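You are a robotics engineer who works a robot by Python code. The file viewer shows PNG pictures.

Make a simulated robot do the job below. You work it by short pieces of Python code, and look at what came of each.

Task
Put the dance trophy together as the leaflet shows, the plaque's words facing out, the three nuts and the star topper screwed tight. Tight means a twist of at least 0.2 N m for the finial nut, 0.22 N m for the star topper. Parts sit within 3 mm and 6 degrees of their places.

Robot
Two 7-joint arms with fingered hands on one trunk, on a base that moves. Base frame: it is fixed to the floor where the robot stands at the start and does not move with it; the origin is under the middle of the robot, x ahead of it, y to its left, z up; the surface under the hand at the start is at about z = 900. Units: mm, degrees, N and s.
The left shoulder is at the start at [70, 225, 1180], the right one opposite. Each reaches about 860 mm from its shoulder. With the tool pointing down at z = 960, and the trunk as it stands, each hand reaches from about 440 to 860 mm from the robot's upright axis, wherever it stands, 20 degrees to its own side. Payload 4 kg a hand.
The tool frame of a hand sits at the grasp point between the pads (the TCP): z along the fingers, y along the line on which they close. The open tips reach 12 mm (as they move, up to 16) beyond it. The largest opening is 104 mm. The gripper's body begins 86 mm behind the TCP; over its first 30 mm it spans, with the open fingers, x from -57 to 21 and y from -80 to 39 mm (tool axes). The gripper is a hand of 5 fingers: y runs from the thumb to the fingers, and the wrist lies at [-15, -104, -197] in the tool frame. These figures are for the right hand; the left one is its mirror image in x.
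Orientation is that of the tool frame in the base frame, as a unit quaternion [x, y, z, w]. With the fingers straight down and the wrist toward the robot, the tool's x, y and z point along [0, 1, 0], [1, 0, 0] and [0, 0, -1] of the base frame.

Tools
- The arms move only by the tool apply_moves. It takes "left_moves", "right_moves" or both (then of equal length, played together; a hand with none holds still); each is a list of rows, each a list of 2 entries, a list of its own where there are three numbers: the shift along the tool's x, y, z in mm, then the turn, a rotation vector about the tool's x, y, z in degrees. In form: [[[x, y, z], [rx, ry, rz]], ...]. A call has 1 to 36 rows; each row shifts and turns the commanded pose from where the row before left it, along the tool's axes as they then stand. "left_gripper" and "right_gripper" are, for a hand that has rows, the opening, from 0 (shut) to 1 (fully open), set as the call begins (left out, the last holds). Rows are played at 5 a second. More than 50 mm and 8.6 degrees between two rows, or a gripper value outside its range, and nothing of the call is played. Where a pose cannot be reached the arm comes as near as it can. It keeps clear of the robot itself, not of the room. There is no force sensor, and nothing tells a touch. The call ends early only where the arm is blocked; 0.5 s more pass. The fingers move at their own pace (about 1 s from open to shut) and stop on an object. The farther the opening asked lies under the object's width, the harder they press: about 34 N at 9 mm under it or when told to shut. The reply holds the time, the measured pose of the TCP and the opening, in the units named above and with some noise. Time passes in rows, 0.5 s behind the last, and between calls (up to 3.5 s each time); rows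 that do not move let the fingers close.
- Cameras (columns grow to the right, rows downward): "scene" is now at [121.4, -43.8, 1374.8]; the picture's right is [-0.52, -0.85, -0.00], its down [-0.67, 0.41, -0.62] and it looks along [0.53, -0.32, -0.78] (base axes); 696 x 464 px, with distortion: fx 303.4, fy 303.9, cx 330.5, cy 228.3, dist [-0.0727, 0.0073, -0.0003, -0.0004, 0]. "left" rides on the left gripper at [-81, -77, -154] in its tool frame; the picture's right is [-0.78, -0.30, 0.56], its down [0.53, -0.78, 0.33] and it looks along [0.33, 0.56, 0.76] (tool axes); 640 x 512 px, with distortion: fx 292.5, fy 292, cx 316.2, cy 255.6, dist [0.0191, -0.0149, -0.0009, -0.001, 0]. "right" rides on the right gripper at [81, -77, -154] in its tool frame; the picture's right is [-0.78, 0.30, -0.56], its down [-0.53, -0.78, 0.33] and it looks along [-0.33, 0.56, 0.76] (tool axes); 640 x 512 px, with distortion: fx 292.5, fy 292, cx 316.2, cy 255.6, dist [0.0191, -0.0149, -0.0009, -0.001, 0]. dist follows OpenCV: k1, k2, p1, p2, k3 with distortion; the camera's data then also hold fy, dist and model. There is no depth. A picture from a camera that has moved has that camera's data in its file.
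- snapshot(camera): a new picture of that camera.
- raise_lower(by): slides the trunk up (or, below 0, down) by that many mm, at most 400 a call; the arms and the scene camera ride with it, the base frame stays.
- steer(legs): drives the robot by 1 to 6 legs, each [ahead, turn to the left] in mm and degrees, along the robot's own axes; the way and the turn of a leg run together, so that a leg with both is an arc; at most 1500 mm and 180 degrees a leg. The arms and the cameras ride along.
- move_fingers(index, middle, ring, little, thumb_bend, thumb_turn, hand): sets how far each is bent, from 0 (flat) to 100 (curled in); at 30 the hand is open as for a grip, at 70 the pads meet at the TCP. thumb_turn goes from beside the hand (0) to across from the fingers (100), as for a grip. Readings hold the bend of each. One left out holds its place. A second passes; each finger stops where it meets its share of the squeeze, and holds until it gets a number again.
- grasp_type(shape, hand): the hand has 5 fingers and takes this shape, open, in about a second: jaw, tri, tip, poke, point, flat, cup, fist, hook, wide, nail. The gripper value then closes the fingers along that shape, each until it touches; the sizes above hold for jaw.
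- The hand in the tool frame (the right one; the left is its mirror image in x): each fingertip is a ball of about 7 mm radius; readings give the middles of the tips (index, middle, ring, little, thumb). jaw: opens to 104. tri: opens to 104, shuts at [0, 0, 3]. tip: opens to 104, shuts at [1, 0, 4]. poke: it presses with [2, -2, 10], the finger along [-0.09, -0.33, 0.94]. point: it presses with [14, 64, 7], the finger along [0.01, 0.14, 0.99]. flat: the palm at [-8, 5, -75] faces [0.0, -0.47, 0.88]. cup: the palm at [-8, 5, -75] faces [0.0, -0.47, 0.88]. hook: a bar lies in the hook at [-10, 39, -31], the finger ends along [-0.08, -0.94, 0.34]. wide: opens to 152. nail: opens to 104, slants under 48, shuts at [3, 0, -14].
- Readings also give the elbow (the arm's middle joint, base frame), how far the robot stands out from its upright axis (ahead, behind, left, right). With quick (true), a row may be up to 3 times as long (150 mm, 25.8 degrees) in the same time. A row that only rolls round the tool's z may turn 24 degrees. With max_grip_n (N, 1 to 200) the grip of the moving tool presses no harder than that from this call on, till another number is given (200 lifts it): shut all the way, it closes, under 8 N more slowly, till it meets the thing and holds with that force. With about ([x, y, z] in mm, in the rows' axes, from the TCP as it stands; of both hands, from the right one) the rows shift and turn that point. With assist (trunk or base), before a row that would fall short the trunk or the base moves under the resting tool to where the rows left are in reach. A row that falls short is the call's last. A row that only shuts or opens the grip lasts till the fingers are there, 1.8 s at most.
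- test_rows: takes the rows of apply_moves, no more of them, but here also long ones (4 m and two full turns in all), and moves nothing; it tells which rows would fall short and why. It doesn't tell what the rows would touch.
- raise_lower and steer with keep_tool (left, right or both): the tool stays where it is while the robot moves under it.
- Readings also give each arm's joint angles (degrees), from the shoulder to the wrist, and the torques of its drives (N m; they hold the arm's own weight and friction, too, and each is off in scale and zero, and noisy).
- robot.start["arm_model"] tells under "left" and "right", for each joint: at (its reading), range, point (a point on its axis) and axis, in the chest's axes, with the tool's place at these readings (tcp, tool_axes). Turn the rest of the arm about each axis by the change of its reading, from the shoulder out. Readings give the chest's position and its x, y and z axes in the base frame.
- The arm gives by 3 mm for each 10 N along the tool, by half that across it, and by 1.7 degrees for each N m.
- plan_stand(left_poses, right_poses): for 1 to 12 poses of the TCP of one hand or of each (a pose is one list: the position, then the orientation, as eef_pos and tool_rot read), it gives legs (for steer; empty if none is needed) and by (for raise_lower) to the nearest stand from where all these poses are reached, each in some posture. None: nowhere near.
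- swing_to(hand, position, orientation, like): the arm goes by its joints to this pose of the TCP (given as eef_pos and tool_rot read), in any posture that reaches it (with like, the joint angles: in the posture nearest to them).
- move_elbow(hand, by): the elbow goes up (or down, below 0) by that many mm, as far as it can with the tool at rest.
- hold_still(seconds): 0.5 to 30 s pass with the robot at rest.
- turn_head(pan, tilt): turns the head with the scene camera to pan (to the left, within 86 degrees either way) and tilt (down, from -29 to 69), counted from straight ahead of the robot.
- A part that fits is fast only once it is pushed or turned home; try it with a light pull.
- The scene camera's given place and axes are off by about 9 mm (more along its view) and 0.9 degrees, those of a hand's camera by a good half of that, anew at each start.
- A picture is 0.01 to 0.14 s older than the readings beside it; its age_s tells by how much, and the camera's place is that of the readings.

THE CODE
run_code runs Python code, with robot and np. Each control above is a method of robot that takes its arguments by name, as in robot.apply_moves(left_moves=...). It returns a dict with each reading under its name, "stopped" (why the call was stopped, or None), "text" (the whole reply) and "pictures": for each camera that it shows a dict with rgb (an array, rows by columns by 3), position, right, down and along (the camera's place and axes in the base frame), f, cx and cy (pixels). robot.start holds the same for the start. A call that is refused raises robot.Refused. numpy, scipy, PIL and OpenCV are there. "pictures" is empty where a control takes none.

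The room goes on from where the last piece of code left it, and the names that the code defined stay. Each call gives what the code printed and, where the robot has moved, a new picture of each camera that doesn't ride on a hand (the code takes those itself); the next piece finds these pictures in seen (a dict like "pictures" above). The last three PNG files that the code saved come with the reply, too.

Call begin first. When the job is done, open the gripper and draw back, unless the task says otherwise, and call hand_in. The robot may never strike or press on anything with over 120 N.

Request:
begin()

```text
The code runs in /workdir/runs/start0.
time_s: 0.0
left_eef_pos: [566.3, -21.6, 1245.6]
left_tool_rot: [0.707, 0.707, 0.001, -0.001]
left_gripper_width: 103.8
left_shape: jaw
left_bend: [30.0, 30.0, 30.0, 30.0, 30.0, 97.0]
left_fingertips: [[-5.8, 58.1, 3.6], [10.9, 58.8, 3.9], [28.0, 60.6, 0.5], [42.7, 57.1, -19.2], [0.1, -59.1, 1.5]]
left_joint angles: [98.5, 2.0, -50.6, 77.1, 49.6, -115.2, 55.3]
left_joint torques: [24.78, 1.66, 4.58, 1.14, -0.6, 0.33, -0.03]
left_elbow: [397.2, 222.2, 1243.4]
right_eef_pos: [348.0, -503.2, 1203.0]
right_tool_rot: [0.707, 0.707, -0.001, 0.001]
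right_gripper_width: 103.6
right_shape: jaw
right_bend: [30.0, 30.0, 30.0, 30.0, 30.0, 97.0]
right_fingertips: [[5.9, 57.7, 2.9], [-10.5, 59.0, 3.7], [-27.7, 59.9, 0.1], [-43.4, 56.8, -18.7], [0.4, -59.6, 1.5]]
right_joint angles: [5.3, 78.8, 52.9, 109.1, 87.4, -112.6, 10.9]
right_joint torques: [2.81, 16.75, 3.05, -2.29, -0.49, 0.66, 0.13]
right_elbow: [88.0, -552.0, 1134.3]
trunk travel left (down, up): [-675.0, 265.0]
robot x, y, heading: [0.1, 0.4, 0.0]
stands out: [643.0, 270.0, 308.0, 613.0]
chest position: [0.6, -0.1, 1180.3]
chest axes: [[1.0, 0.0, -0.0002], [0.0, 1.0, 0.0002], [0.0002, -0.0002, 1.0]]
head pan, tilt: [-31.4, 51.6]
at 0 s; pictures: scene
```

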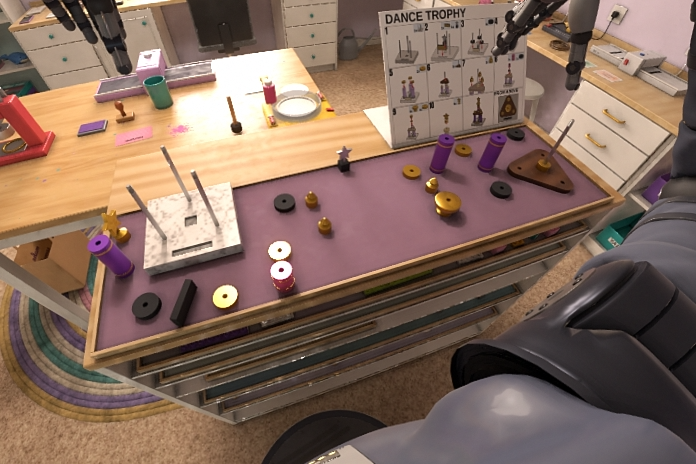

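```python
import numpy as np, cv2, os
from PIL import Image
print(os.getcwd())
print(robot.start.keys())
print(robot.start['arm_model'])
for k,v in robot.start['pictures'].items():
    print(k,{a:(b if a!='rgb' else b.shape) for a,b in v.items()})
r=robot.snapshot(camera='left')
print(r.keys()); print(r['text'])
L=r['pictures']['left']
print({a:(b if a!='rgb' else b.shape) for a,b in L.items()})
Image.fromarray(L['rgb']).save('l.png')
r=robot.snapshot(camera='right')
Rr=r['pictures']['right']
Image.fromarray(Rr['rgb']).save('r.png')
S=robot.start['pictures']['scene']
Image.fromarray(S['rgb']).resize((696*2,464*2),Image.LANCZOS).save('s.png')
```

```text
/workdir/runs/start0
dict_keys(['stopped', 'text', 'time_s', 'left_eef_pos', 'left_tool_rot', 'left_gripper_width', 'left_shape', 'left_bend', 'left_fingertips', 'left_joint angles', 'left_joint torques', 'left_elbow', 'right_eef_pos', 'right_tool_rot', 'right_gripper_width', 'right_shape', 'right_bend', 'right_fingertips', 'right_joint angles', 'right_joint torques', 'right_elbow', 'trunk travel left (down, up)', 'robot x, y, heading', 'stands out', 'chest position', 'chest axes', 'head pan, tilt', 'pictures', 'arm_model'])
{'left': {'at': [98.55, 2.0, -50.56, 77.07, 49.64, -115.17, 55.34], 'range': [[-66.0, 170.0], [-23.0, 147.0], [-147.0, 147.0], [2.0, 144.0], [-164.0, 164.0], [-115.0, 115.0], [-172.0, 172.0]], 'point': [[69.8, 155.3, 0.0], [69.8, 225.3, 0.0], [167.6, 228.7, 14.8], [394.6, 221.3, 61.7], [429.5, 151.6, 126.3], [462.2, -5.3, 263.2], [495.3, -5.3, 219.3]], 'axis': [[0.0, -1.0, 0.0002], [-0.1488, 0.0002, 0.9889], [-0.9883, -0.0349, -0.1487], [0.1368, -0.635, -0.7603], [-0.155, 0.7443, -0.6496], [-0.6569, -0.5687, -0.495], [-0.6019, 0.0003, 0.7986]], 'slides': [False, False, False, False, False, False, False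], 'tcp': [566.7, -20.3, 65.9], 'tool_axes': [[0.0001, 1.0, -0.0003], [1.0, -0.0001, 0.0001], [0.0001, -0.0003, -1.0]]}, 'right': {'at': [5.34, 78.82, 52.94, 109.12, 87.43, -112.62, 10.93], 'range': [[-66.0, 170.0], [-23.0, 147.0], [-147.0, 147.0], [2.0, 144.0], [-164.0, 164.0], [-115.0, 115.0], [-172.0, 172.0]], 'point': [[69.8, -154.7, 0.1], [69.8, -224.7, 0.1], [71.6, -321.9, -19.0], [86.3, -551.6, -46.8], [138.9, -553.8, 39.6], [242.7, -516.8, 219.4], [275.8, -516.8, 175.4]], 'axis': [[0.0, -1.0, 0.0002], [-0.9956, 0.0, -0.0932], [0.0181, -0.9811, -0.1929], [-0.8496, -0.1168, 0.5144], [0.4921, 0.1752, 0.8527], [0.1515, -0.9818, 0.1144], [0.602, -0.0001, -0.7985]], 'slides': [False, False, False, False, False, False, False], 'tcp': [347.1, -501.9, 22.1], 'tool_axes': [[-0.0001, 1.0, -0.0002], [1.0, 0.0001, 0.0002], [0.0002, -0.0002, -1.0]]}}
scene {'position': array([ 121.4,  -43.8, 1374.8]), 'right': array([-5.204e-01, -8.539e-01, -1.000e-04]), 'down': array([-0.6694,  0.408 , -0.6208]), 'along': array([ 0.5302, -0.323 , -0.784 ]), 'f': 303.4, 'cx': 330.5, 'cy': 228.3, 'fy': 303.9, 'dist': array([-0.0727,  0.0073, -0.0003, -0.0004,  0.    ]), 'model': 'radial', 'age_s': 0.133, 'rgb': (464, 696, 3)}
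right {'position': array([ 269.5, -421. , 1355.7]), 'right': array([ 0.2957, -0.7769,  0.5559]), 'down': array([-0.7767, -0.5343, -0.3334]), 'along': array([ 0.5561, -0.3332, -0.7614]), 'f': 292.5, 'cx': 316.2, 'cy': 255.6, 'fy': 292.0, 'dist': array([ 0.0191, -0.0149, -0.0009, -0.001 ,  0.    ]), 'model': 'radial', 'age_s': 0.119, 'rgb': (512, 640, 3)}
left {'position': array([ 490.9, -103. , 1399.9]), 'right': array([-0.2956, -0.7763, -0.5567]), 'down': array([-0.7771,  0.5344, -0.3325]), 'along': array([ 0.5556,  0.3344, -0.7612]), 'f': 292.5, 'cx': 316.2, 'cy': 255.6, 'fy': 292.0, 'dist': array([ 0.0191, -0.0149, -0.0009, -0.001 ,  0.    ]), 'model': 'radial', 'age_s': 0.133, 'rgb': (512, 640, 3)}
dict_keys(['stopped', 'text', 'taken', 'pictures'])
taken
{'position': array([ 490.9, -103. , 1399.9]), 'right': array([-0.2956, -0.7763, -0.5567]), 'down': array([-0.7771,  0.5344, -0.3325]), 'along': array([ 0.5556,  0.3344, -0.7612]), 'f': 292.5, 'cx': 316.2, 'cy': 255.6, 'fy': 292.0, 'dist': array([ 0.0191, -0.0149, -0.0009, -0.001 ,  0.    ]), 'model': 'radial', 'age_s': 0.133, 'rgb': (512, 640, 3)}
at 0 s; pictures: l.png, r.png, s.png
```

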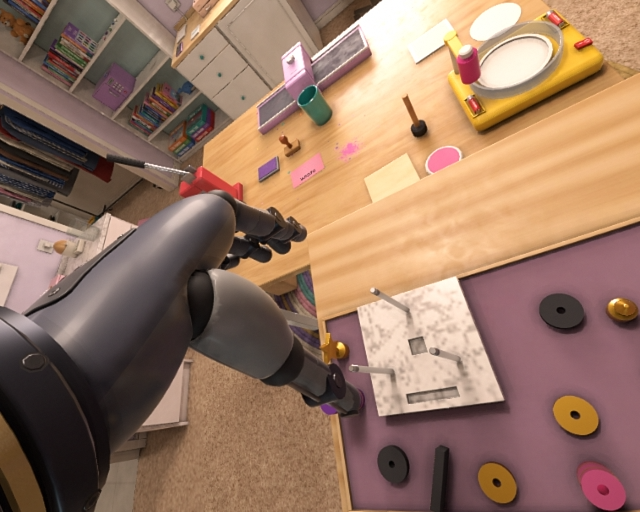

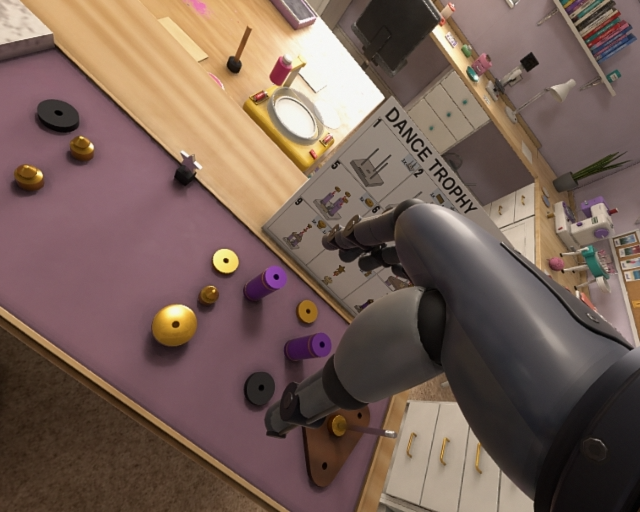

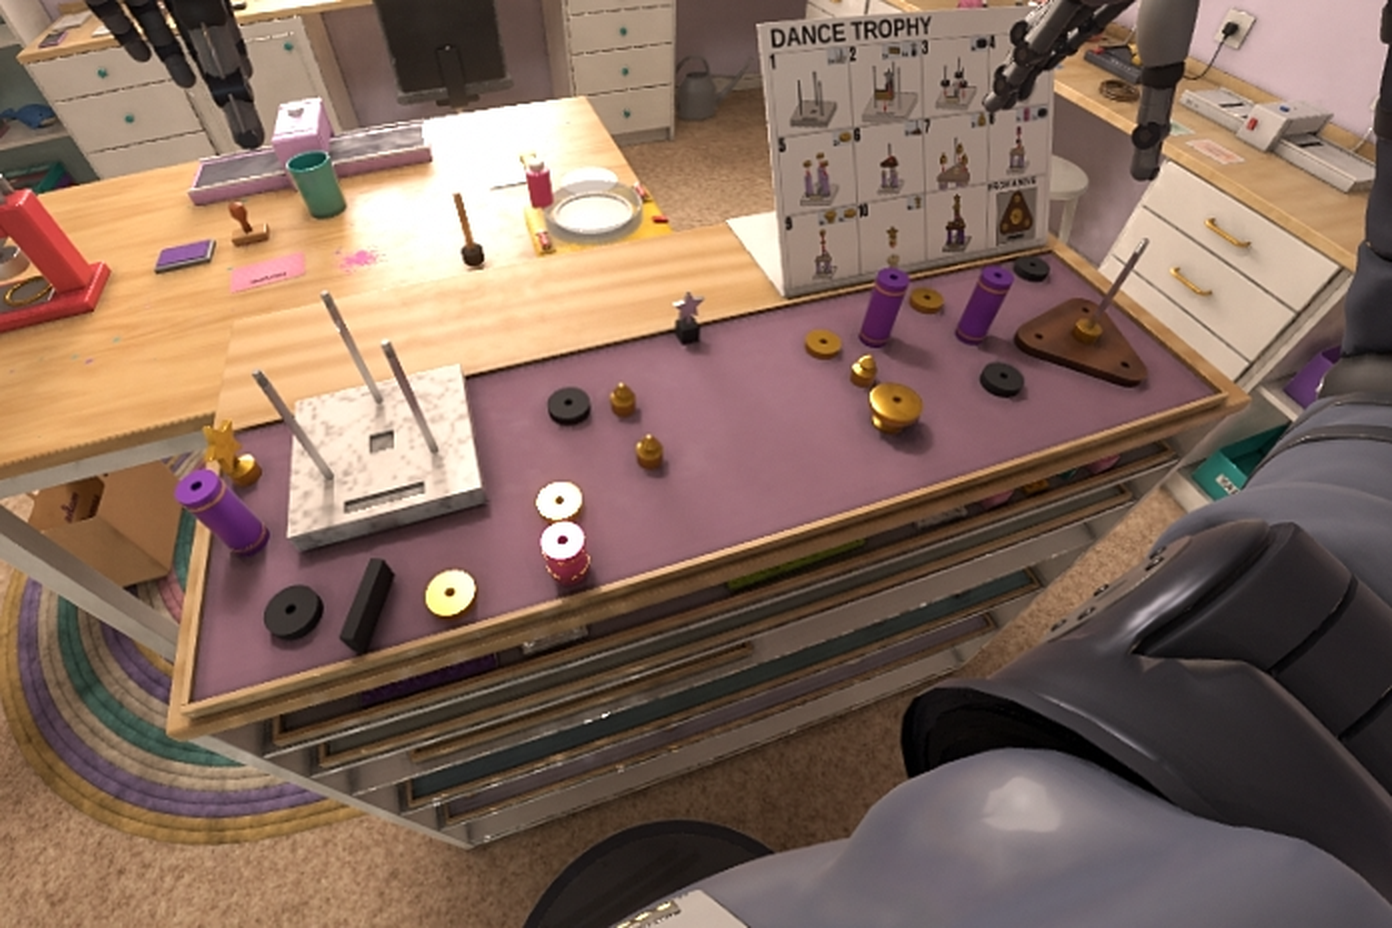

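```python
import numpy as np, cv2, json, pickle, time
from PIL import Image, ImageDraw
from scipy.spatial.transform import Rotation as Rot
np.set_printoptions(precision=2,suppress=True,linewidth=160)
def Kof(c): return np.array([[c['f'],0,c['cx']],[0,c['fy'],c['cy']],[0,0,1.]])
def Rof(c):
    M=np.array([c['right'],c['down'],c['along']]).T
    u,s,vt=np.linalg.svd(M); return u@vt
def ray(c,uv):
    p=cv2.undistortPointsIter(np.array([[uv]],float),Kof(c),np.array(c['dist']),None,None,(3,100,1e-9))[0,0]
    d=Rof(c)@np.array([p[0],p[1],1.]); return d/np.linalg.norm(d)
def onz(c,uv,z):
    d=ray(c,uv); t=(z-c['position'][2])/d[2]; return c['position']+t*d
def proj(c,P):
    P=np.atleast_2d(np.array(P,float)); Q=(P-c['position'])@Rof(c)
    uv,_=cv2.projectPoints(Q.reshape(-1,1,3),np.zeros(3),np.zeros(3),Kof(c),np.array(c['dist']))
    return uv.reshape(-1,2)
def tri(obs):
    A=np.zeros((3,3));b=np.zeros(3)
    for c,uv in obs:
        d=ray(c,uv);M=np.eye(3)-np.outer(d,d);A+=M;b+=M@c['position']
    P=np.linalg.solve(A,b)
    return P,[np.round(proj(c,P)[0]-np.array(uv),1) for c,uv in obs]
def crop(c,box,s,name,grid=True,step=None):
    rgb=c['rgb'] if isinstance(c,dict) else c
    x0,y0,x1,y1=box
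    im=Image.fromarray(rgb).crop(box).resize((int((x1-x0)*s),int((y1-y0)*s)),Image.BICUBIC)
    if grid:
        d=ImageDraw.Draw(im); st=step or (10 if s>=6 else 20 if s>=3 else 50)
        for x in range((x0//st+1)*st,x1,st):
            X=(x-x0+.5)*s; d.line([X,0,X,8],fill=(0,255,0)); d.text((X+2,8),str(x),fill=(0,255,0))
            for y in range((y0//st+1)*st,y1,st):
                Y=(y-y0+.5)*s; d.ellipse([X-1,Y-1,X+1,Y+1],fill=(0,255,0))
        for y in range((y0//st+1)*st,y1,st):
            Y=(y-y0+.5)*s; d.line([0,Y,8,Y],fill=(0,255,0)); d.text((10,Y-5),str(y),fill=(0,255,0))
    if name: im.save(name)
    return im
S0=robot.start['pictures']['scene'];L0=L;R0=Rr
for n,uv in dict(leafBL=(393,147),leafBR=(525,120),trayNL=(88,362),trayNR=(622,198),trayFR=(527,120),baseNL=(150,275),baseNR=(243,252),plq=(184,303),purp1=(124,270),star=(123,236),blk1=(147,307),g1=(225,297),g2=(280,251),pink=(285,288),blk2=(284,203),nut1=(311,203),nut2=(325,229),figure=(344,167),g3=(411,172),nut3=(432,188),cup=(447,210),purp2=(438,168),purp3=(486,166),g4=(463,151),blk3=(515,135),blk4=(501,190),deck=(543,170)).items():
    print(n,onz(S0,uv,900))
print(tri([(S0,(284.5,202)),(L0,(562,310)),(R0,(58,114))]))
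print(tri([(S0,(411,171)),(R0,(226,260))]))
print(tri([(S0,(225,296)),(L0,(497,482))]))
crop(S0,(370,0,540,150),6,'s.png',grid=False)
```

```text
leafBL [ 585.48 -513.95  900.  ]
leafBR [ 490.94 -940.07  900.  ]
trayNL [412.5  219.22 900.  ]
trayNR [ 163.35 -870.81  900.  ]
trayFR [ 487.91 -945.78  900.  ]
baseNL [521.11  98.17 900.  ]
baseNR [479.85 -68.41 900.  ]
plq [433.93  57.61 900.  ]
purp1 [557.87 139.81 900.  ]
star [644.02 129.57 900.  ]
blk1 [459.25 115.81 900.  ]
g1 [408.56  -7.38 900.  ]
g2 [ 445.5  -129.56  900.  ]
pink [ 370.96 -103.44  900.  ]
blk2 [ 553.24 -190.29  900.  ]
nut1 [ 523.04 -239.67  900.  ]
nut2 [ 446.68 -229.14  900.  ]
figure [ 584.66 -363.76  900.  ]
g3 [ 488.08 -489.78  900.  ]
nut3 [ 422.15 -495.05  900.  ]
cup [ 356.04 -476.17  900.  ]
purp2 [ 465.55 -556.04  900.  ]
purp3 [ 410.08 -665.77  900.  ]
g4 [ 481.04 -660.26  900.  ]
blk3 [ 457.29 -845.7   900.  ]
blk4 [ 335.   -629.28  900.  ]
deck [ 325.75 -782.78  900.  ]
(array([ 544.3 , -183.02,  916.85]), [array([-2.7, -0.5]), array([3.7, 5.8]), array([6.7, 1.2])])
(array([ 474.79, -468.78,  924.92]), [array([-0.9, -0.9]), array([-0.5,  1.8])])
(array([407.53,  -6.97, 905.26]), [array([-0.9,  0.2]), array([ 1.3, -0.2])])
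at 0 s; pictures: s.png
```

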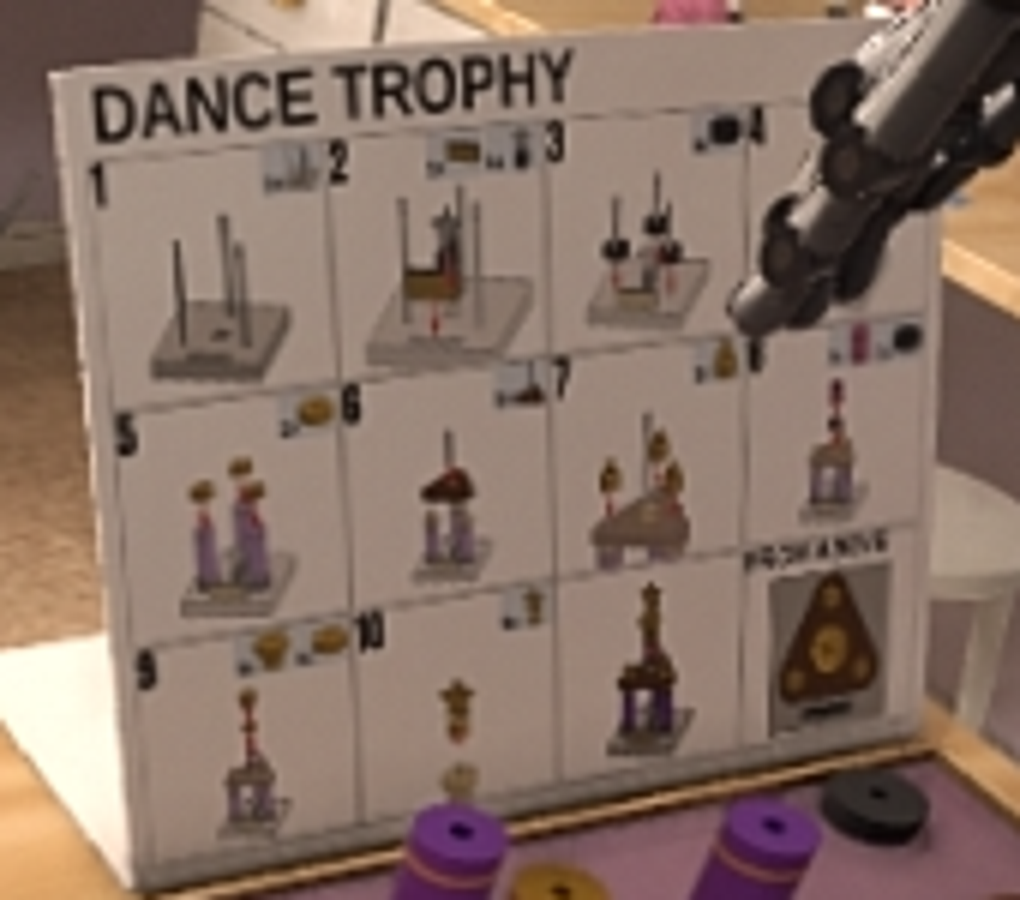

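```python
ST={}
def upd(r):
    for k,v in r.items():
        if k not in('pictures','text'): ST[k]=v
    return r
upd(robot.start)
def meas(h): return np.array(ST[h+'_eef_pos'],float),Rot.from_quat(ST[h+'_tool_rot']).as_matrix()
CMD={h:meas(h) for h in('left','right')}
RD=np.array([[0,1,0],[1,0,0],[0,0,-1.]]).T
CMD={h:(CMD[h][0],RD.copy()) for h in CMD}
def Rz(a): return Rot.from_euler('z',a,degrees=True).as_matrix()
def Ry(a): return Rot.from_euler('y',a,degrees=True).as_matrix()
def Rx(a): return Rot.from_euler('x',a,degrees=True).as_matrix()
def rows_to(p0,R0_,p1,R1,step=40,ang=8,n=None):
    rv=Rot.from_matrix(R0_.T@R1).as_rotvec()
    N=n or max(1,int(np.ceil(np.linalg.norm(p1-p0)/step-1e-6)),int(np.ceil(np.degrees(np.linalg.norm(rv))/ang-1e-6)))
    rows=[];Rc=R0_.copy();dR=Rot.from_rotvec(rv/N).as_matrix()
    for i in range(N):
        rows.append([[float(x) for x in Rc.T@((p1-p0)/N)],[float(x) for x in np.degrees(rv/N)]]);Rc=Rc@dR
    return rows
CAMP={'right':np.array([81,-77,-154.]),'left':np.array([-81,-77,-154.])}
CAMR={'right':RD.T@Rof(R0),'left':RD.T@Rof(L0)}
print(CAMR)
def test(h,p,R):
    p0,Ra=CMD[h]
    rows=rows_to(p0,Ra,np.array(p,float),R,step=50,ang=8.5)
    if len(rows)>36: rows=rows_to(p0,Ra,np.array(p,float),R,n=36)
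    r=robot.test_rows(**{h+'_moves':rows}); print(r['text']); return r
print(tri([(S0,(380,12)),(R0,(392,96))]), tri([(S0,(393,147)),(R0,(263,230))]), tri([(S0,(571,121)),(R0,(395,434))]), tri([(S0,(446,138)),(R0,(276,277))]))
Rt=Rz(-15)@Ry(-35)@RD
print(Rt, Rt@CAMR['right'], Rt@CAMP['right'])
test('right',[400,-760,1120],Rt)
```

```text
{'right': array([[-0.78, -0.53, -0.33],
       [ 0.3 , -0.78,  0.56],
       [-0.56,  0.33,  0.76]]), 'left': array([[-0.78,  0.53,  0.33],
       [-0.3 , -0.78,  0.56],
       [ 0.56,  0.33,  0.76]])}
(array([ 703.08, -521.32, 1174.86]), [array([-0.1, -0.6]), array([-0.6,  0.8])]) (array([ 569.79, -497.69,  916.49]), [array([-0.1, -0.1]), array([-0.1,  0.2])]) (array([ 328.38, -752.35, 1046.05]), [array([-1.7, -0.3]), array([0.6, 3. ])]) (array([ 455.84, -530.47, 1001.62]), [array([-0.7, -0.6]), array([-0.3,  1.3])])
[[ 0.26  0.79  0.55]
 [ 0.97 -0.21 -0.15]
 [ 0.    0.57 -0.82]] [[-0.28 -0.57  0.78]
 [-0.73 -0.4  -0.55]
 [ 0.63 -0.72 -0.3 ]] [-125.28  117.43   81.98]
every row is in reach
right fingertips at the last pose, as now bent (base frame): [[448.0, -766.0, 1150.0], [445.0, -782.0, 1149.0], [439.0, -798.0, 1153.0], [423.0, -810.0, 1167.0], [354.0, -747.0, 1083.0]]
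at 0 s; pictures: scene
```

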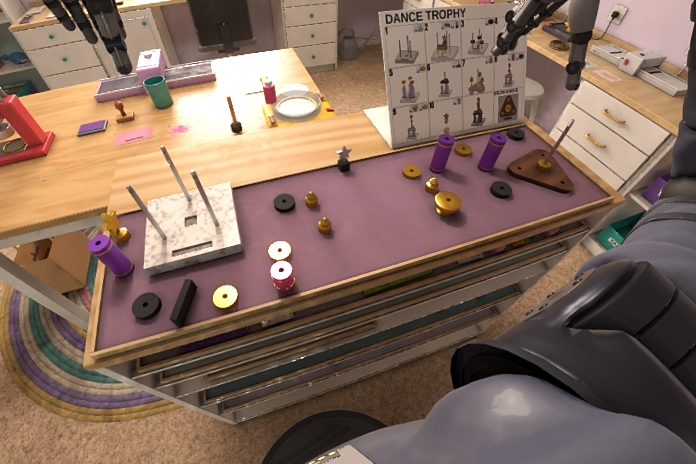

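```python
LOG=[]
def show(r=None):
    for h in('left','right'):
        p,R=meas(h);pc,Rc=CMD[h]
        print(h,'pos',p,'err',p-pc,'rot err',np.degrees(Rot.from_matrix(R@Rc.T).as_rotvec()),'w',ST[h+'_gripper_width'])
def play(h,rows,grip=None,**kw):
    a={h+'_moves':rows}
    if grip is not None:a[h+'_gripper']=float(grip)
    r=upd(robot.apply_moves(**a,**kw))
    if r['stopped']: print('STOPPED',r['stopped'])
    return r
def goto(h,p=None,R=None,step=40,ang=8,grip=None,pad=0,n=None,**kw):
    p0,Ra=CMD[h]
    p=p0.copy() if p is None else np.array(p,float); R=Ra if R is None else R
    rows=rows_to(p0,Ra,p,R,step,ang,n)+[[[0,0,0],[0,0,0]]]*pad
    for i in range(0,len(rows),36):
        r=play(h,rows[i:i+36],grip if i==0 else None,**kw)
        if r['stopped']:
            CMD[h]=meas(h); print(r['text'][:400]); return r
    CMD[h]=(p,R.copy()); return r
PICS=[]
def snap(h,name=None):
    r=robot.snapshot(camera=h); c=r['pictures'][h]; c['cam']=h;c['st']=dict(ST); PICS.append(c)
    if name: Image.fromarray(c['rgb']).save(name)
    return c
r=goto('right',[420,-760,1150],Rt); print(r['text']); show()
c=snap('right','r.png')
```

```text
time_s: 2.0
left_eef_pos: [566.2, -21.2, 1245.6]
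left_tool_rot: [0.707, 0.707, 0.001, -0.001]
left_gripper_width: 103.8
left_shape: jaw
left_bend: [30.0, 30.0, 30.0, 30.0, 30.0, 97.0]
left_fingertips: [[-5.8, 58.1, 3.6], [10.9, 58.8, 3.9], [28.0, 60.6, 0.5], [42.7, 57.1, -19.2], [0.1, -59.1, 1.5]]
left_joint angles: [98.7, 1.9, -50.6, 76.8, 49.6, -115.1, 55.3]
left_joint torques: [23.92, 1.28, 5.17, 0.83, -0.72, 0.35, 0.05]
left_elbow: [394.7, 218.8, 1242.0]
right_eef_pos: [417.2, -758.6, 1147.9]
right_tool_rot: [0.757, 0.582, 0.182, 0.236]
right_gripper_width: 103.5
right_shape: jaw
right_bend: [30.0, 30.0, 30.0, 30.0, 30.0, 97.0]
right_fingertips: [[5.9, 57.7, 2.9], [-10.5, 59.0, 3.7], [-27.7, 59.9, 0.1], [-43.4, 56.8, -18.7], [0.4, -59.6, 1.5]]
right_joint angles: [11.3, 61.4, 59.2, 77.5, 65.5, -75.2, -29.5]
right_joint torques: [2.79, 19.06, 1.3, 2.9, 0.06, 0.99, 0.22]
right_elbow: [106.0, -521.3, 1040.4]
right joints allow a turn about the tool's z of: [120.0, -50.0]
trunk travel left (down, up): [-675.0, 265.0]
robot x, y, heading: [0.1, 0.4, 0.0]
stands out: [643.0, 270.0, 308.0, 818.0]
chest position: [-0.2, -0.2, 1179.1]
chest axes: [[1.0, 0.0, 0.0], [0.0, 1.0, -0.0003], [0.0, 0.0003, 1.0]]
head pan, tilt: [-31.4, 51.6]
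left pos [ 566.2  -21.2 1245.6] err [-0.1  0.4  0. ] rot err [0.16 0.   0.  ] w 103.8
right pos [ 417.2 -758.6 1147.9] err [-2.8  1.4 -2.1] rot err [0.13 0.31 0.12] w 103.5
at 2 s; pictures: scene, r.png
```

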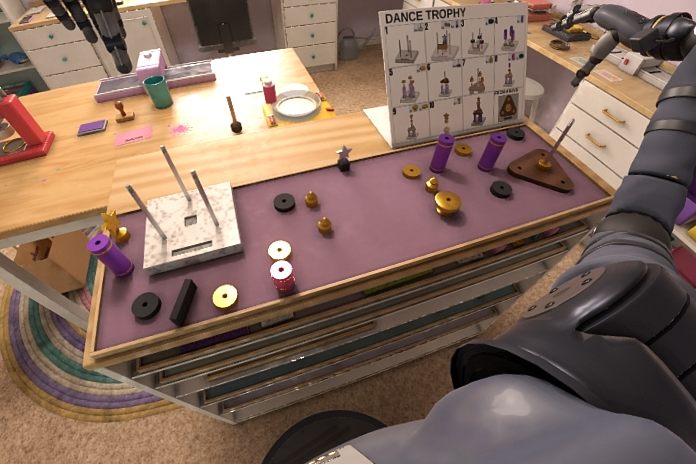

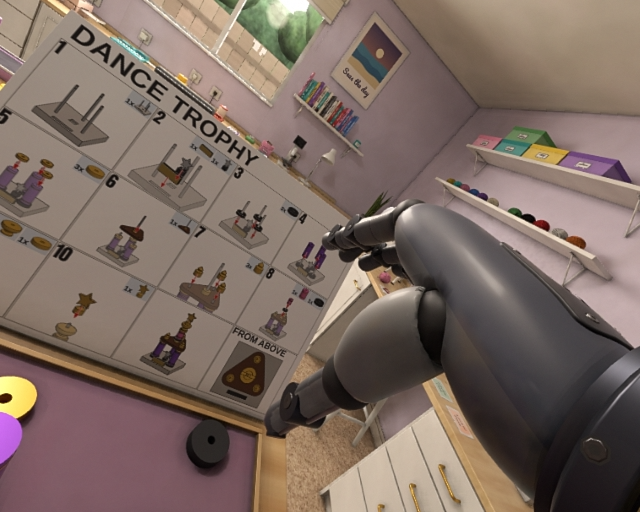

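```python
c1=c
TL=tri([(S0,(380,12)),(R0,(392,96)),(c1,(72,11))]);BR=tri([(S0,(523,123)),(c1,(263,420))]);TR=tri([(S0,(527,3)),(c1,(364,229))])
print(TL,BR,TR)
BL=np.array([569.8,-497.7,916.5])
crop(c1,(0,0,380,430),3,'r.png',grid=False)
```

```text
(array([ 714.47, -527.67, 1168.75]), [array([-1.3,  0.7]), array([0.5, 3.3]), array([ 0. , -4.4])]) (array([ 472.62, -879.78,  924.06]), [array([-1.3, -1.7]), array([-0.2,  5.3])]) (array([ 598.01, -889.98, 1177.44]), [array([-0.4,  0.8]), array([ 1.1, -0.8])])
at 2 s; pictures: r.png
```

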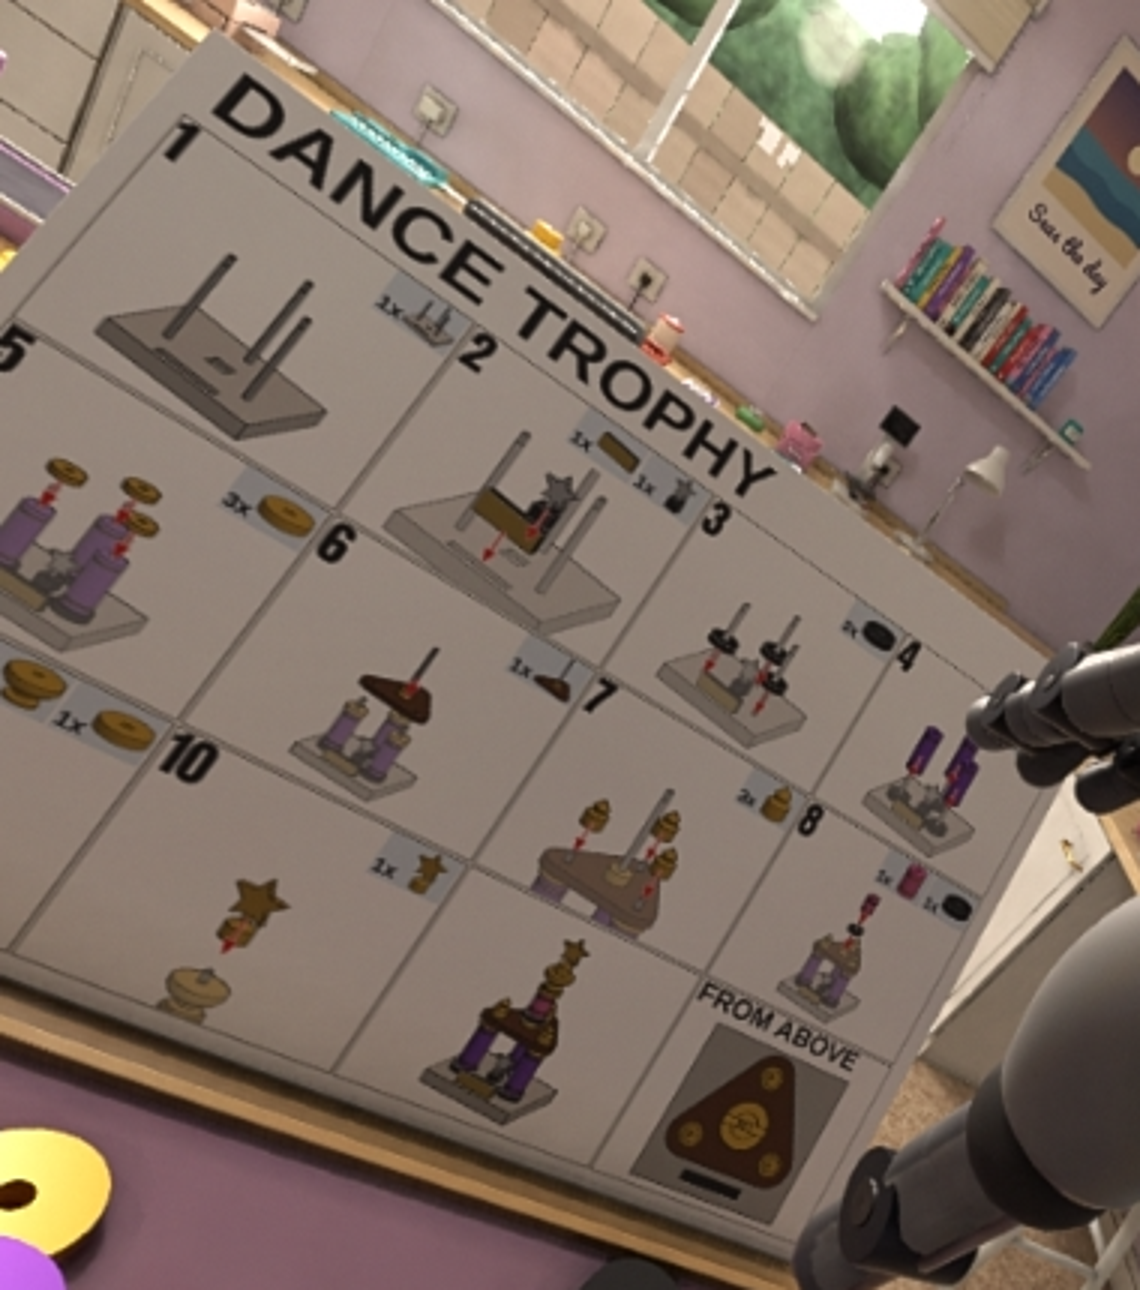

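```python
LP=np.array([[706,-523,1173],[598,-890,1177],[468,-872,918],[572,-498,916.]])
cen=LP.mean(0);u_,s_,vt=np.linalg.svd(LP-cen);nL=vt[2]*np.sign(vt[2][2]);print(nL,s_)
uL=LP[1]-LP[0]+LP[2]-LP[3];uL[2]=0;uL/=np.linalg.norm(uL);vL=np.cross(uL,nL);vL*=-np.sign(vL[2])
def rect(c,cen,u,v,ur,vr,s):
    us=np.arange(ur[0],ur[1],1/s);vs=np.arange(vr[0],vr[1],1/s)
    U,V=np.meshgrid(us,vs);P=cen+U[...,None]*u+V[...,None]*v
    Q=(P-c['position'])@Rof(c);x=Q[...,0]/Q[...,2];y=Q[...,1]/Q[...,2];k1,k2,p1,p2,k3=c['dist'];r2=x*x+y*y
    k=1+k1*r2+k2*r2*r2
    mx=c['f']*(x*k+2*p1*x*y+p2*(r2+2*x*x))+c['cx'];my=c['fy']*(y*k+p1*(r2+2*y*y)+2*p2*x*y)+c['cy']
    bad=(r2>3)|(Q[...,2]<0);mx[bad]=-99
    return cv2.remap(c['rgb'],mx.astype('f4'),my.astype('f4'),cv2.INTER_CUBIC)
def tips(h,p,R): return np.array(ST[h+'_fingertips'])@R.T+p
def bright(im,g=1.6): return np.clip(im.astype(float)*g,0,255).astype('u1')
Rt2=Rz(-15)@Ry(-22)@RD
for i,p in enumerate([[500,-750,1125],[530,-650,1125]]):
    print((tips('right',np.array(p),Rt2)-cen)@nL, tips('right',np.array(p),Rt2)[:,2])
    goto('right',p,Rt2,pad=1);show();c=snap('right')
    Image.fromarray(bright(rect(c,cen,uL,vL,(-210,210),(-160,160),3.5))).save(f'a{i}.png')
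```

```text
[-0.85  0.25  0.46] [385.94 289.87   3.03]
[ 56.38  54.62  56.44  72.41 133.91] [1143.93 1143.67 1147.35 1163.62 1101.28]
left pos [ 566.1  -22.  1245.6] err [-0.2 -0.4  0. ] rot err [0.16 0.   0.  ] w 103.8
right pos [ 499.8 -748.4 1122.5] err [-0.2  1.6 -2.5] rot err [ 0.06 -0.15 -0.31] w 103.5
[ 55.55  53.8   55.62  71.59 133.09] [1143.93 1143.67 1147.35 1163.62 1101.28]
left pos [ 566.4  -22.  1245.5] err [ 0.1 -0.4 -0.1] rot err [0.16 0.   0.  ] w 103.8
right pos [ 530.1 -651.1 1122.9] err [ 0.1 -1.1 -2.1] rot err [-0.01 -0.06 -0.32] w 103.5
at 4 s; pictures: scene, a0.png, a1.png
```

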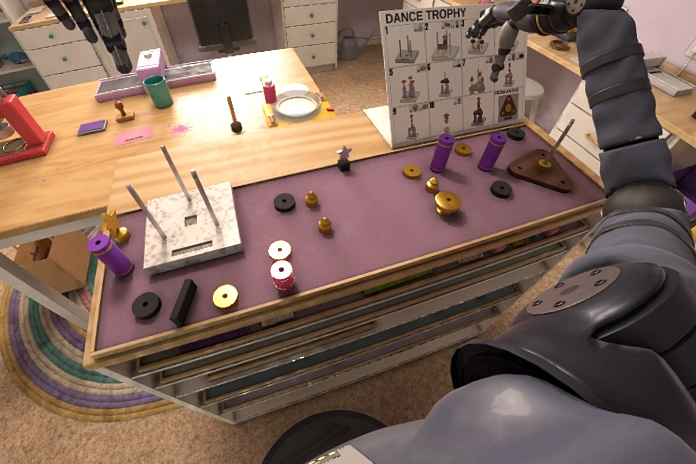

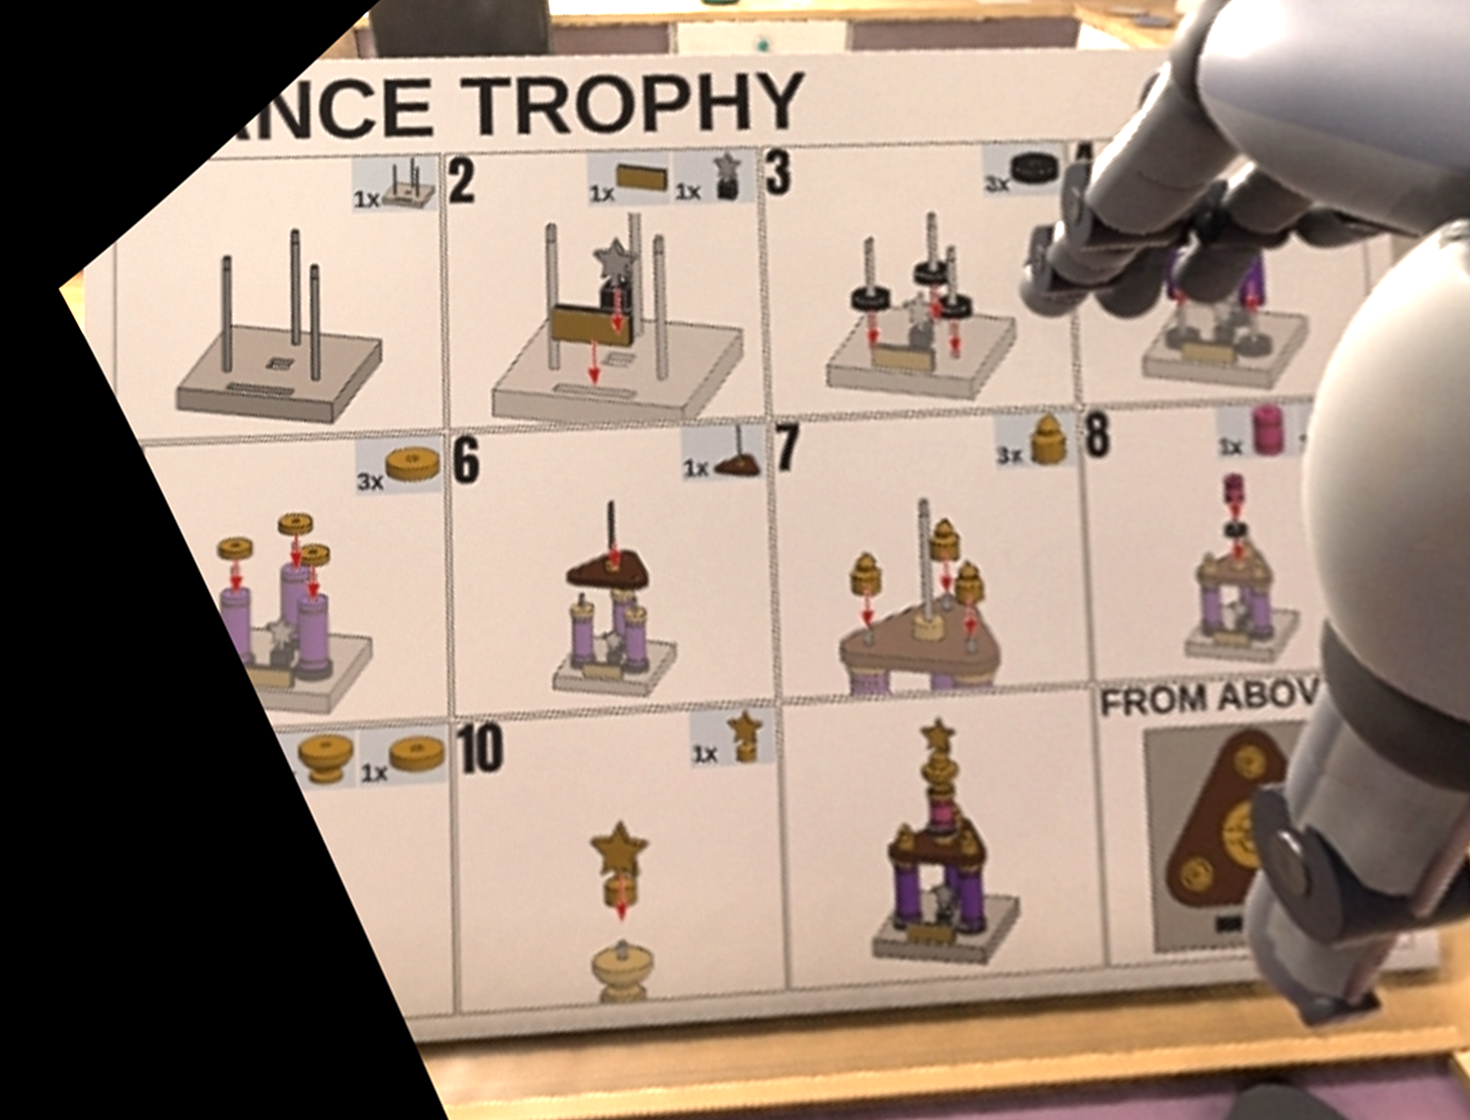

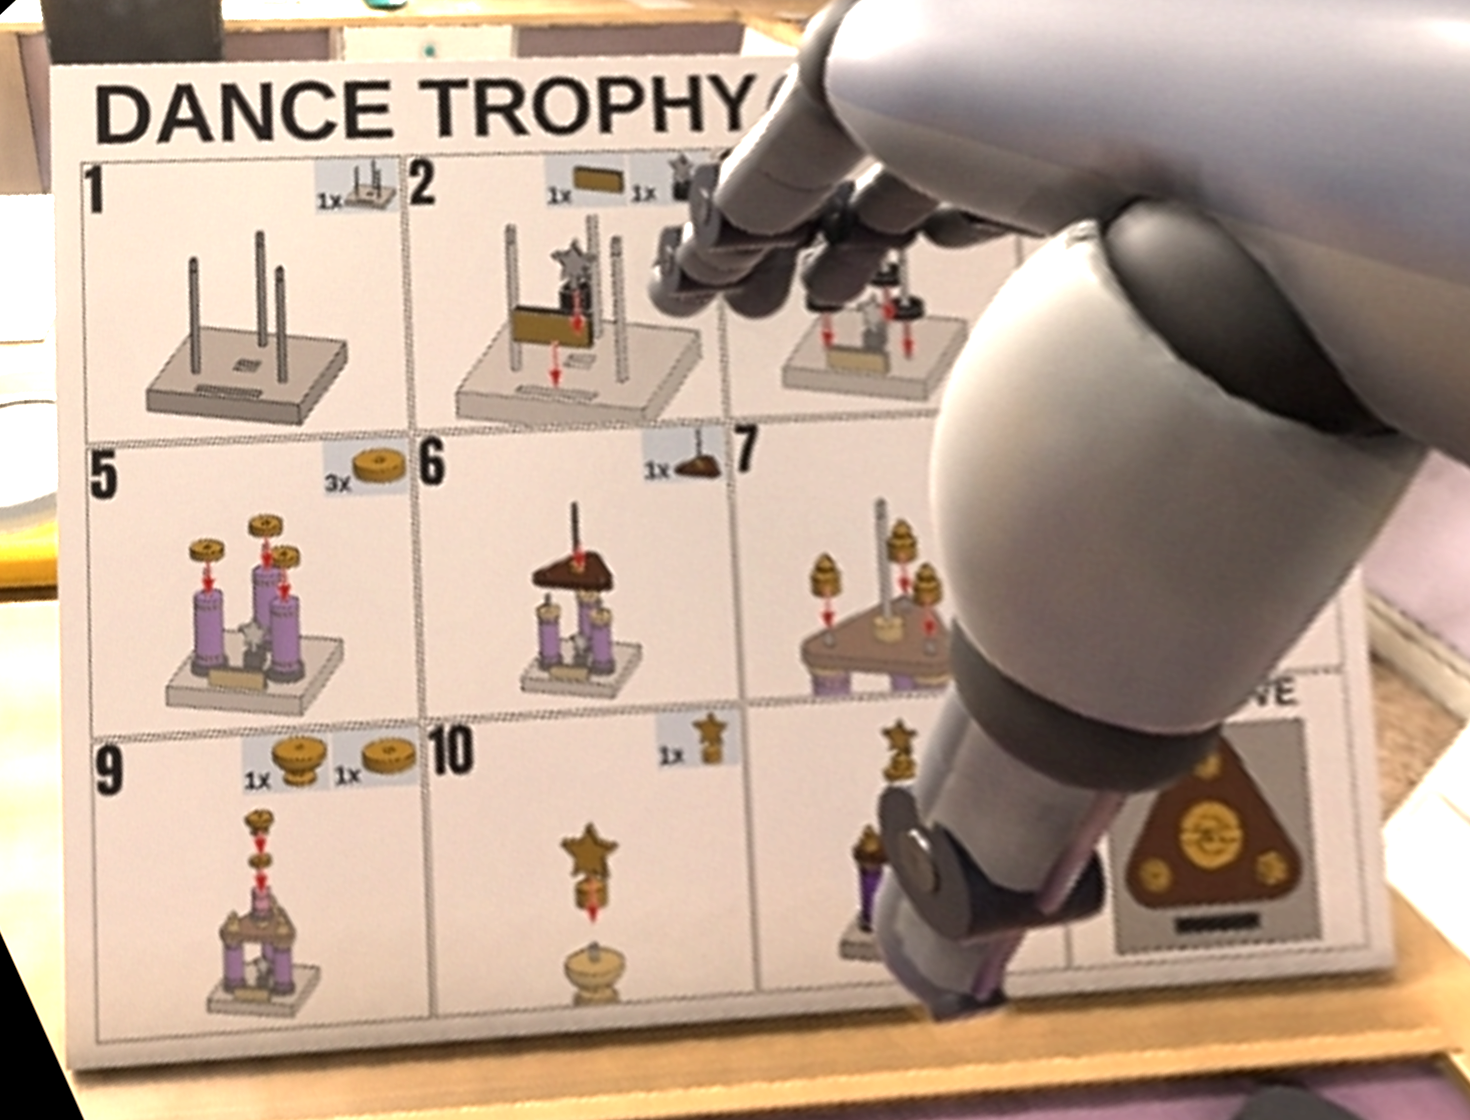

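```python
def sheet(cs,name,cols=3,s=0.8):
    ims=[Image.fromarray(c['rgb'] if isinstance(c,dict) else c) if not isinstance(c,Image.Image) else c for c in cs]
    w=int(max(i.width for i in ims)*s);h=int(max(i.height for i in ims)*s)
    o=Image.new('RGB',(w*cols,h*((len(ims)+cols-1)//cols)))
    for k,i in enumerate(ims): o.paste(i.resize((int(i.width*s),int(i.height*s)),Image.LANCZOS),((k%cols)*w,(k//cols)*h))
    o.save(name)
goto('right',[440,-640,1160],Rz(-15)@RD)
SUR=[]
for p,yaw,pitch,roll in [([400,-740,1130],-30,0,0),([380,-800,1130],-60,10,0),([430,-640,1120],-15,10,0),([420,-560,1100],0,10,0),([450,-520,1100],30,10,0),([480,-420,1080],0,0,15)]:
    R=Rz(yaw)@Ry(pitch)@Rx(roll)@RD
    r=goto('right',p,R,pad=1)
    print(ST['right_joint angles'],ST['right_elbow'],meas('right')[0]-CMD['right'][0])
    if r['stopped']:break
    SUR.append(snap('right'))
sheet(SUR,'a0.png')
```

```text
[20.9, 78.8, 28.8, 69.9, 58.2, -93.1, -2.8] [105.4, -550.4, 1135.3] [-1.3  0.9 -2.4]
[-13.5, 106.5, 15.2, 45.2, 91.5, -76.8, 20.5] [107.7, -540.8, 1273.1] [-0.6  0.4 -1.6]
[11.7, 93.0, 11.7, 77.8, 86.9, -86.4, 2.3] [86.7, -554.4, 1208.4] [-1.1  0.  -3.1]
[14.8, 77.2, 23.1, 93.6, 78.0, -101.0, -1.4] [102.5, -547.7, 1121.9] [ 0.1 -2.2 -1.4]
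[44.7, 75.7, -8.7, 87.1, 89.3, -101.6, -25.1] [141.6, -542.9, 1132.7] [ 0.8  1.6 -2.4]
[16.1, 76.3, 10.2, 108.1, 85.7, -79.8, 22.8] [110.4, -546.7, 1115.8] [-1.6  1.4 -0.3]
at 14 s; pictures: scene, a0.png
```

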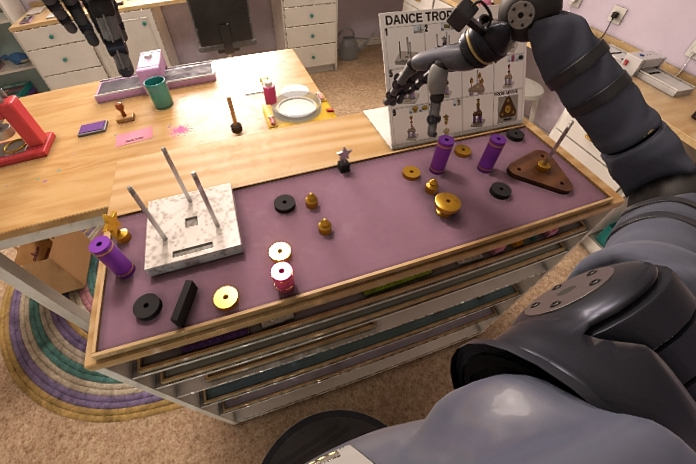

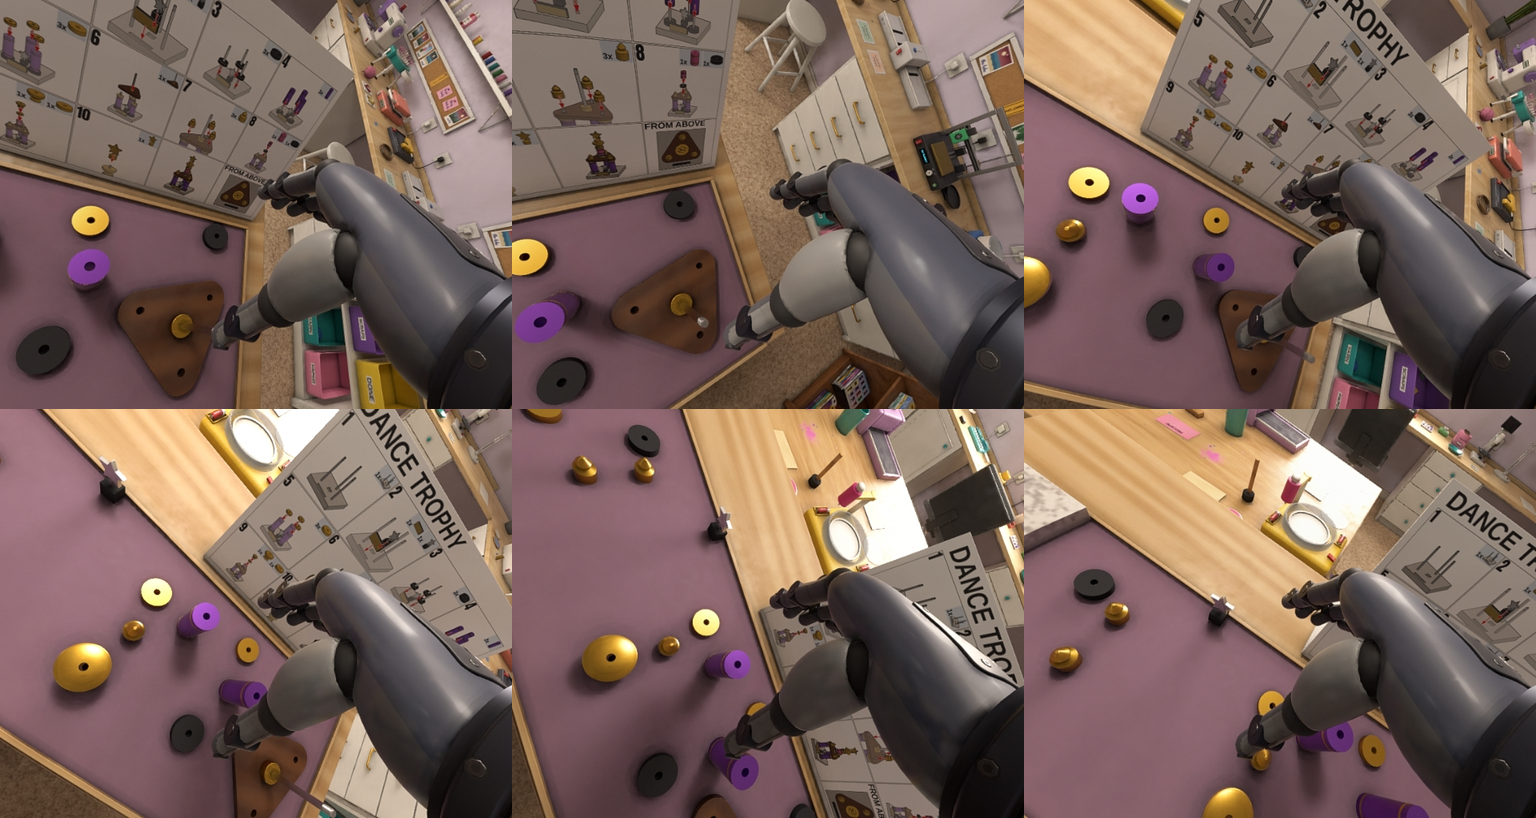

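```python
SUL=[]
for p,yaw,pitch,roll in [([560,60,1160],0,0,0),([560,130,1130],-15,10,0),([520,200,1120],-40,10,0),([580,220,1120],-15,15,0),([480,140,1120],15,10,0),([470,40,1120],10,10,-15),([520,-40,1130],-30,5,0),([600,60,1130],-50,5,10),([540,260,1130],-60,0,0)]:
    R=Rz(yaw)@Ry(pitch)@Rx(roll)@RD
    r=goto('left',p,R,pad=2)
    print(ST['left_joint angles'],ST['left_elbow'],meas('left')[0]-CMD['left'][0])
    if r['stopped']:break
    SUL.append(snap('left'))
sheet(SUL,'a0.png')
```

```text
[96.3, 24.2, -66.1, 98.0, 63.2, -102.7, 64.9] [375.5, 343.5, 1226.6] [0.8 0.1 0.8]
[92.2, 34.5, -63.5, 95.0, 75.0, -97.8, 40.8] [352.6, 401.5, 1198.0] [0.5 1.5 0.2]
[86.1, 48.2, -56.4, 101.4, 87.7, -93.9, 11.5] [303.2, 460.0, 1174.7] [0.7 2.2 0.4]
[90.3, 41.2, -62.2, 87.2, 77.5, -98.9, 27.0] [330.2, 430.1, 1194.3] [-1.3  0.7  0.3]
[103.9, 40.1, -77.3, 113.9, 81.0, -104.4, 85.3] [325.5, 423.4, 1247.0] [ 0.1 -0.5 -0.6]
[102.4, 34.0, -77.2, 116.4, 80.0, -91.8, 98.3] [346.0, 393.0, 1244.4] [ 0.   1.9 -1.3]
[103.4, 17.9, -79.1, 94.8, 80.0, -82.3, 48.4] [379.8, 308.7, 1257.6] [ 0.5  0.2 -1.3]
[100.2, 27.6, -77.9, 85.4, 84.5, -76.6, 5.5] [366.4, 358.4, 1239.0] [ 2.6  0.  -0.7]
[91.1, 58.9, -65.7, 92.1, 107.1, -81.4, -24.0] [256.8, 498.6, 1192.6] [0.6 1.5 0.2]
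at 28 s; pictures: scene, a0.png
```

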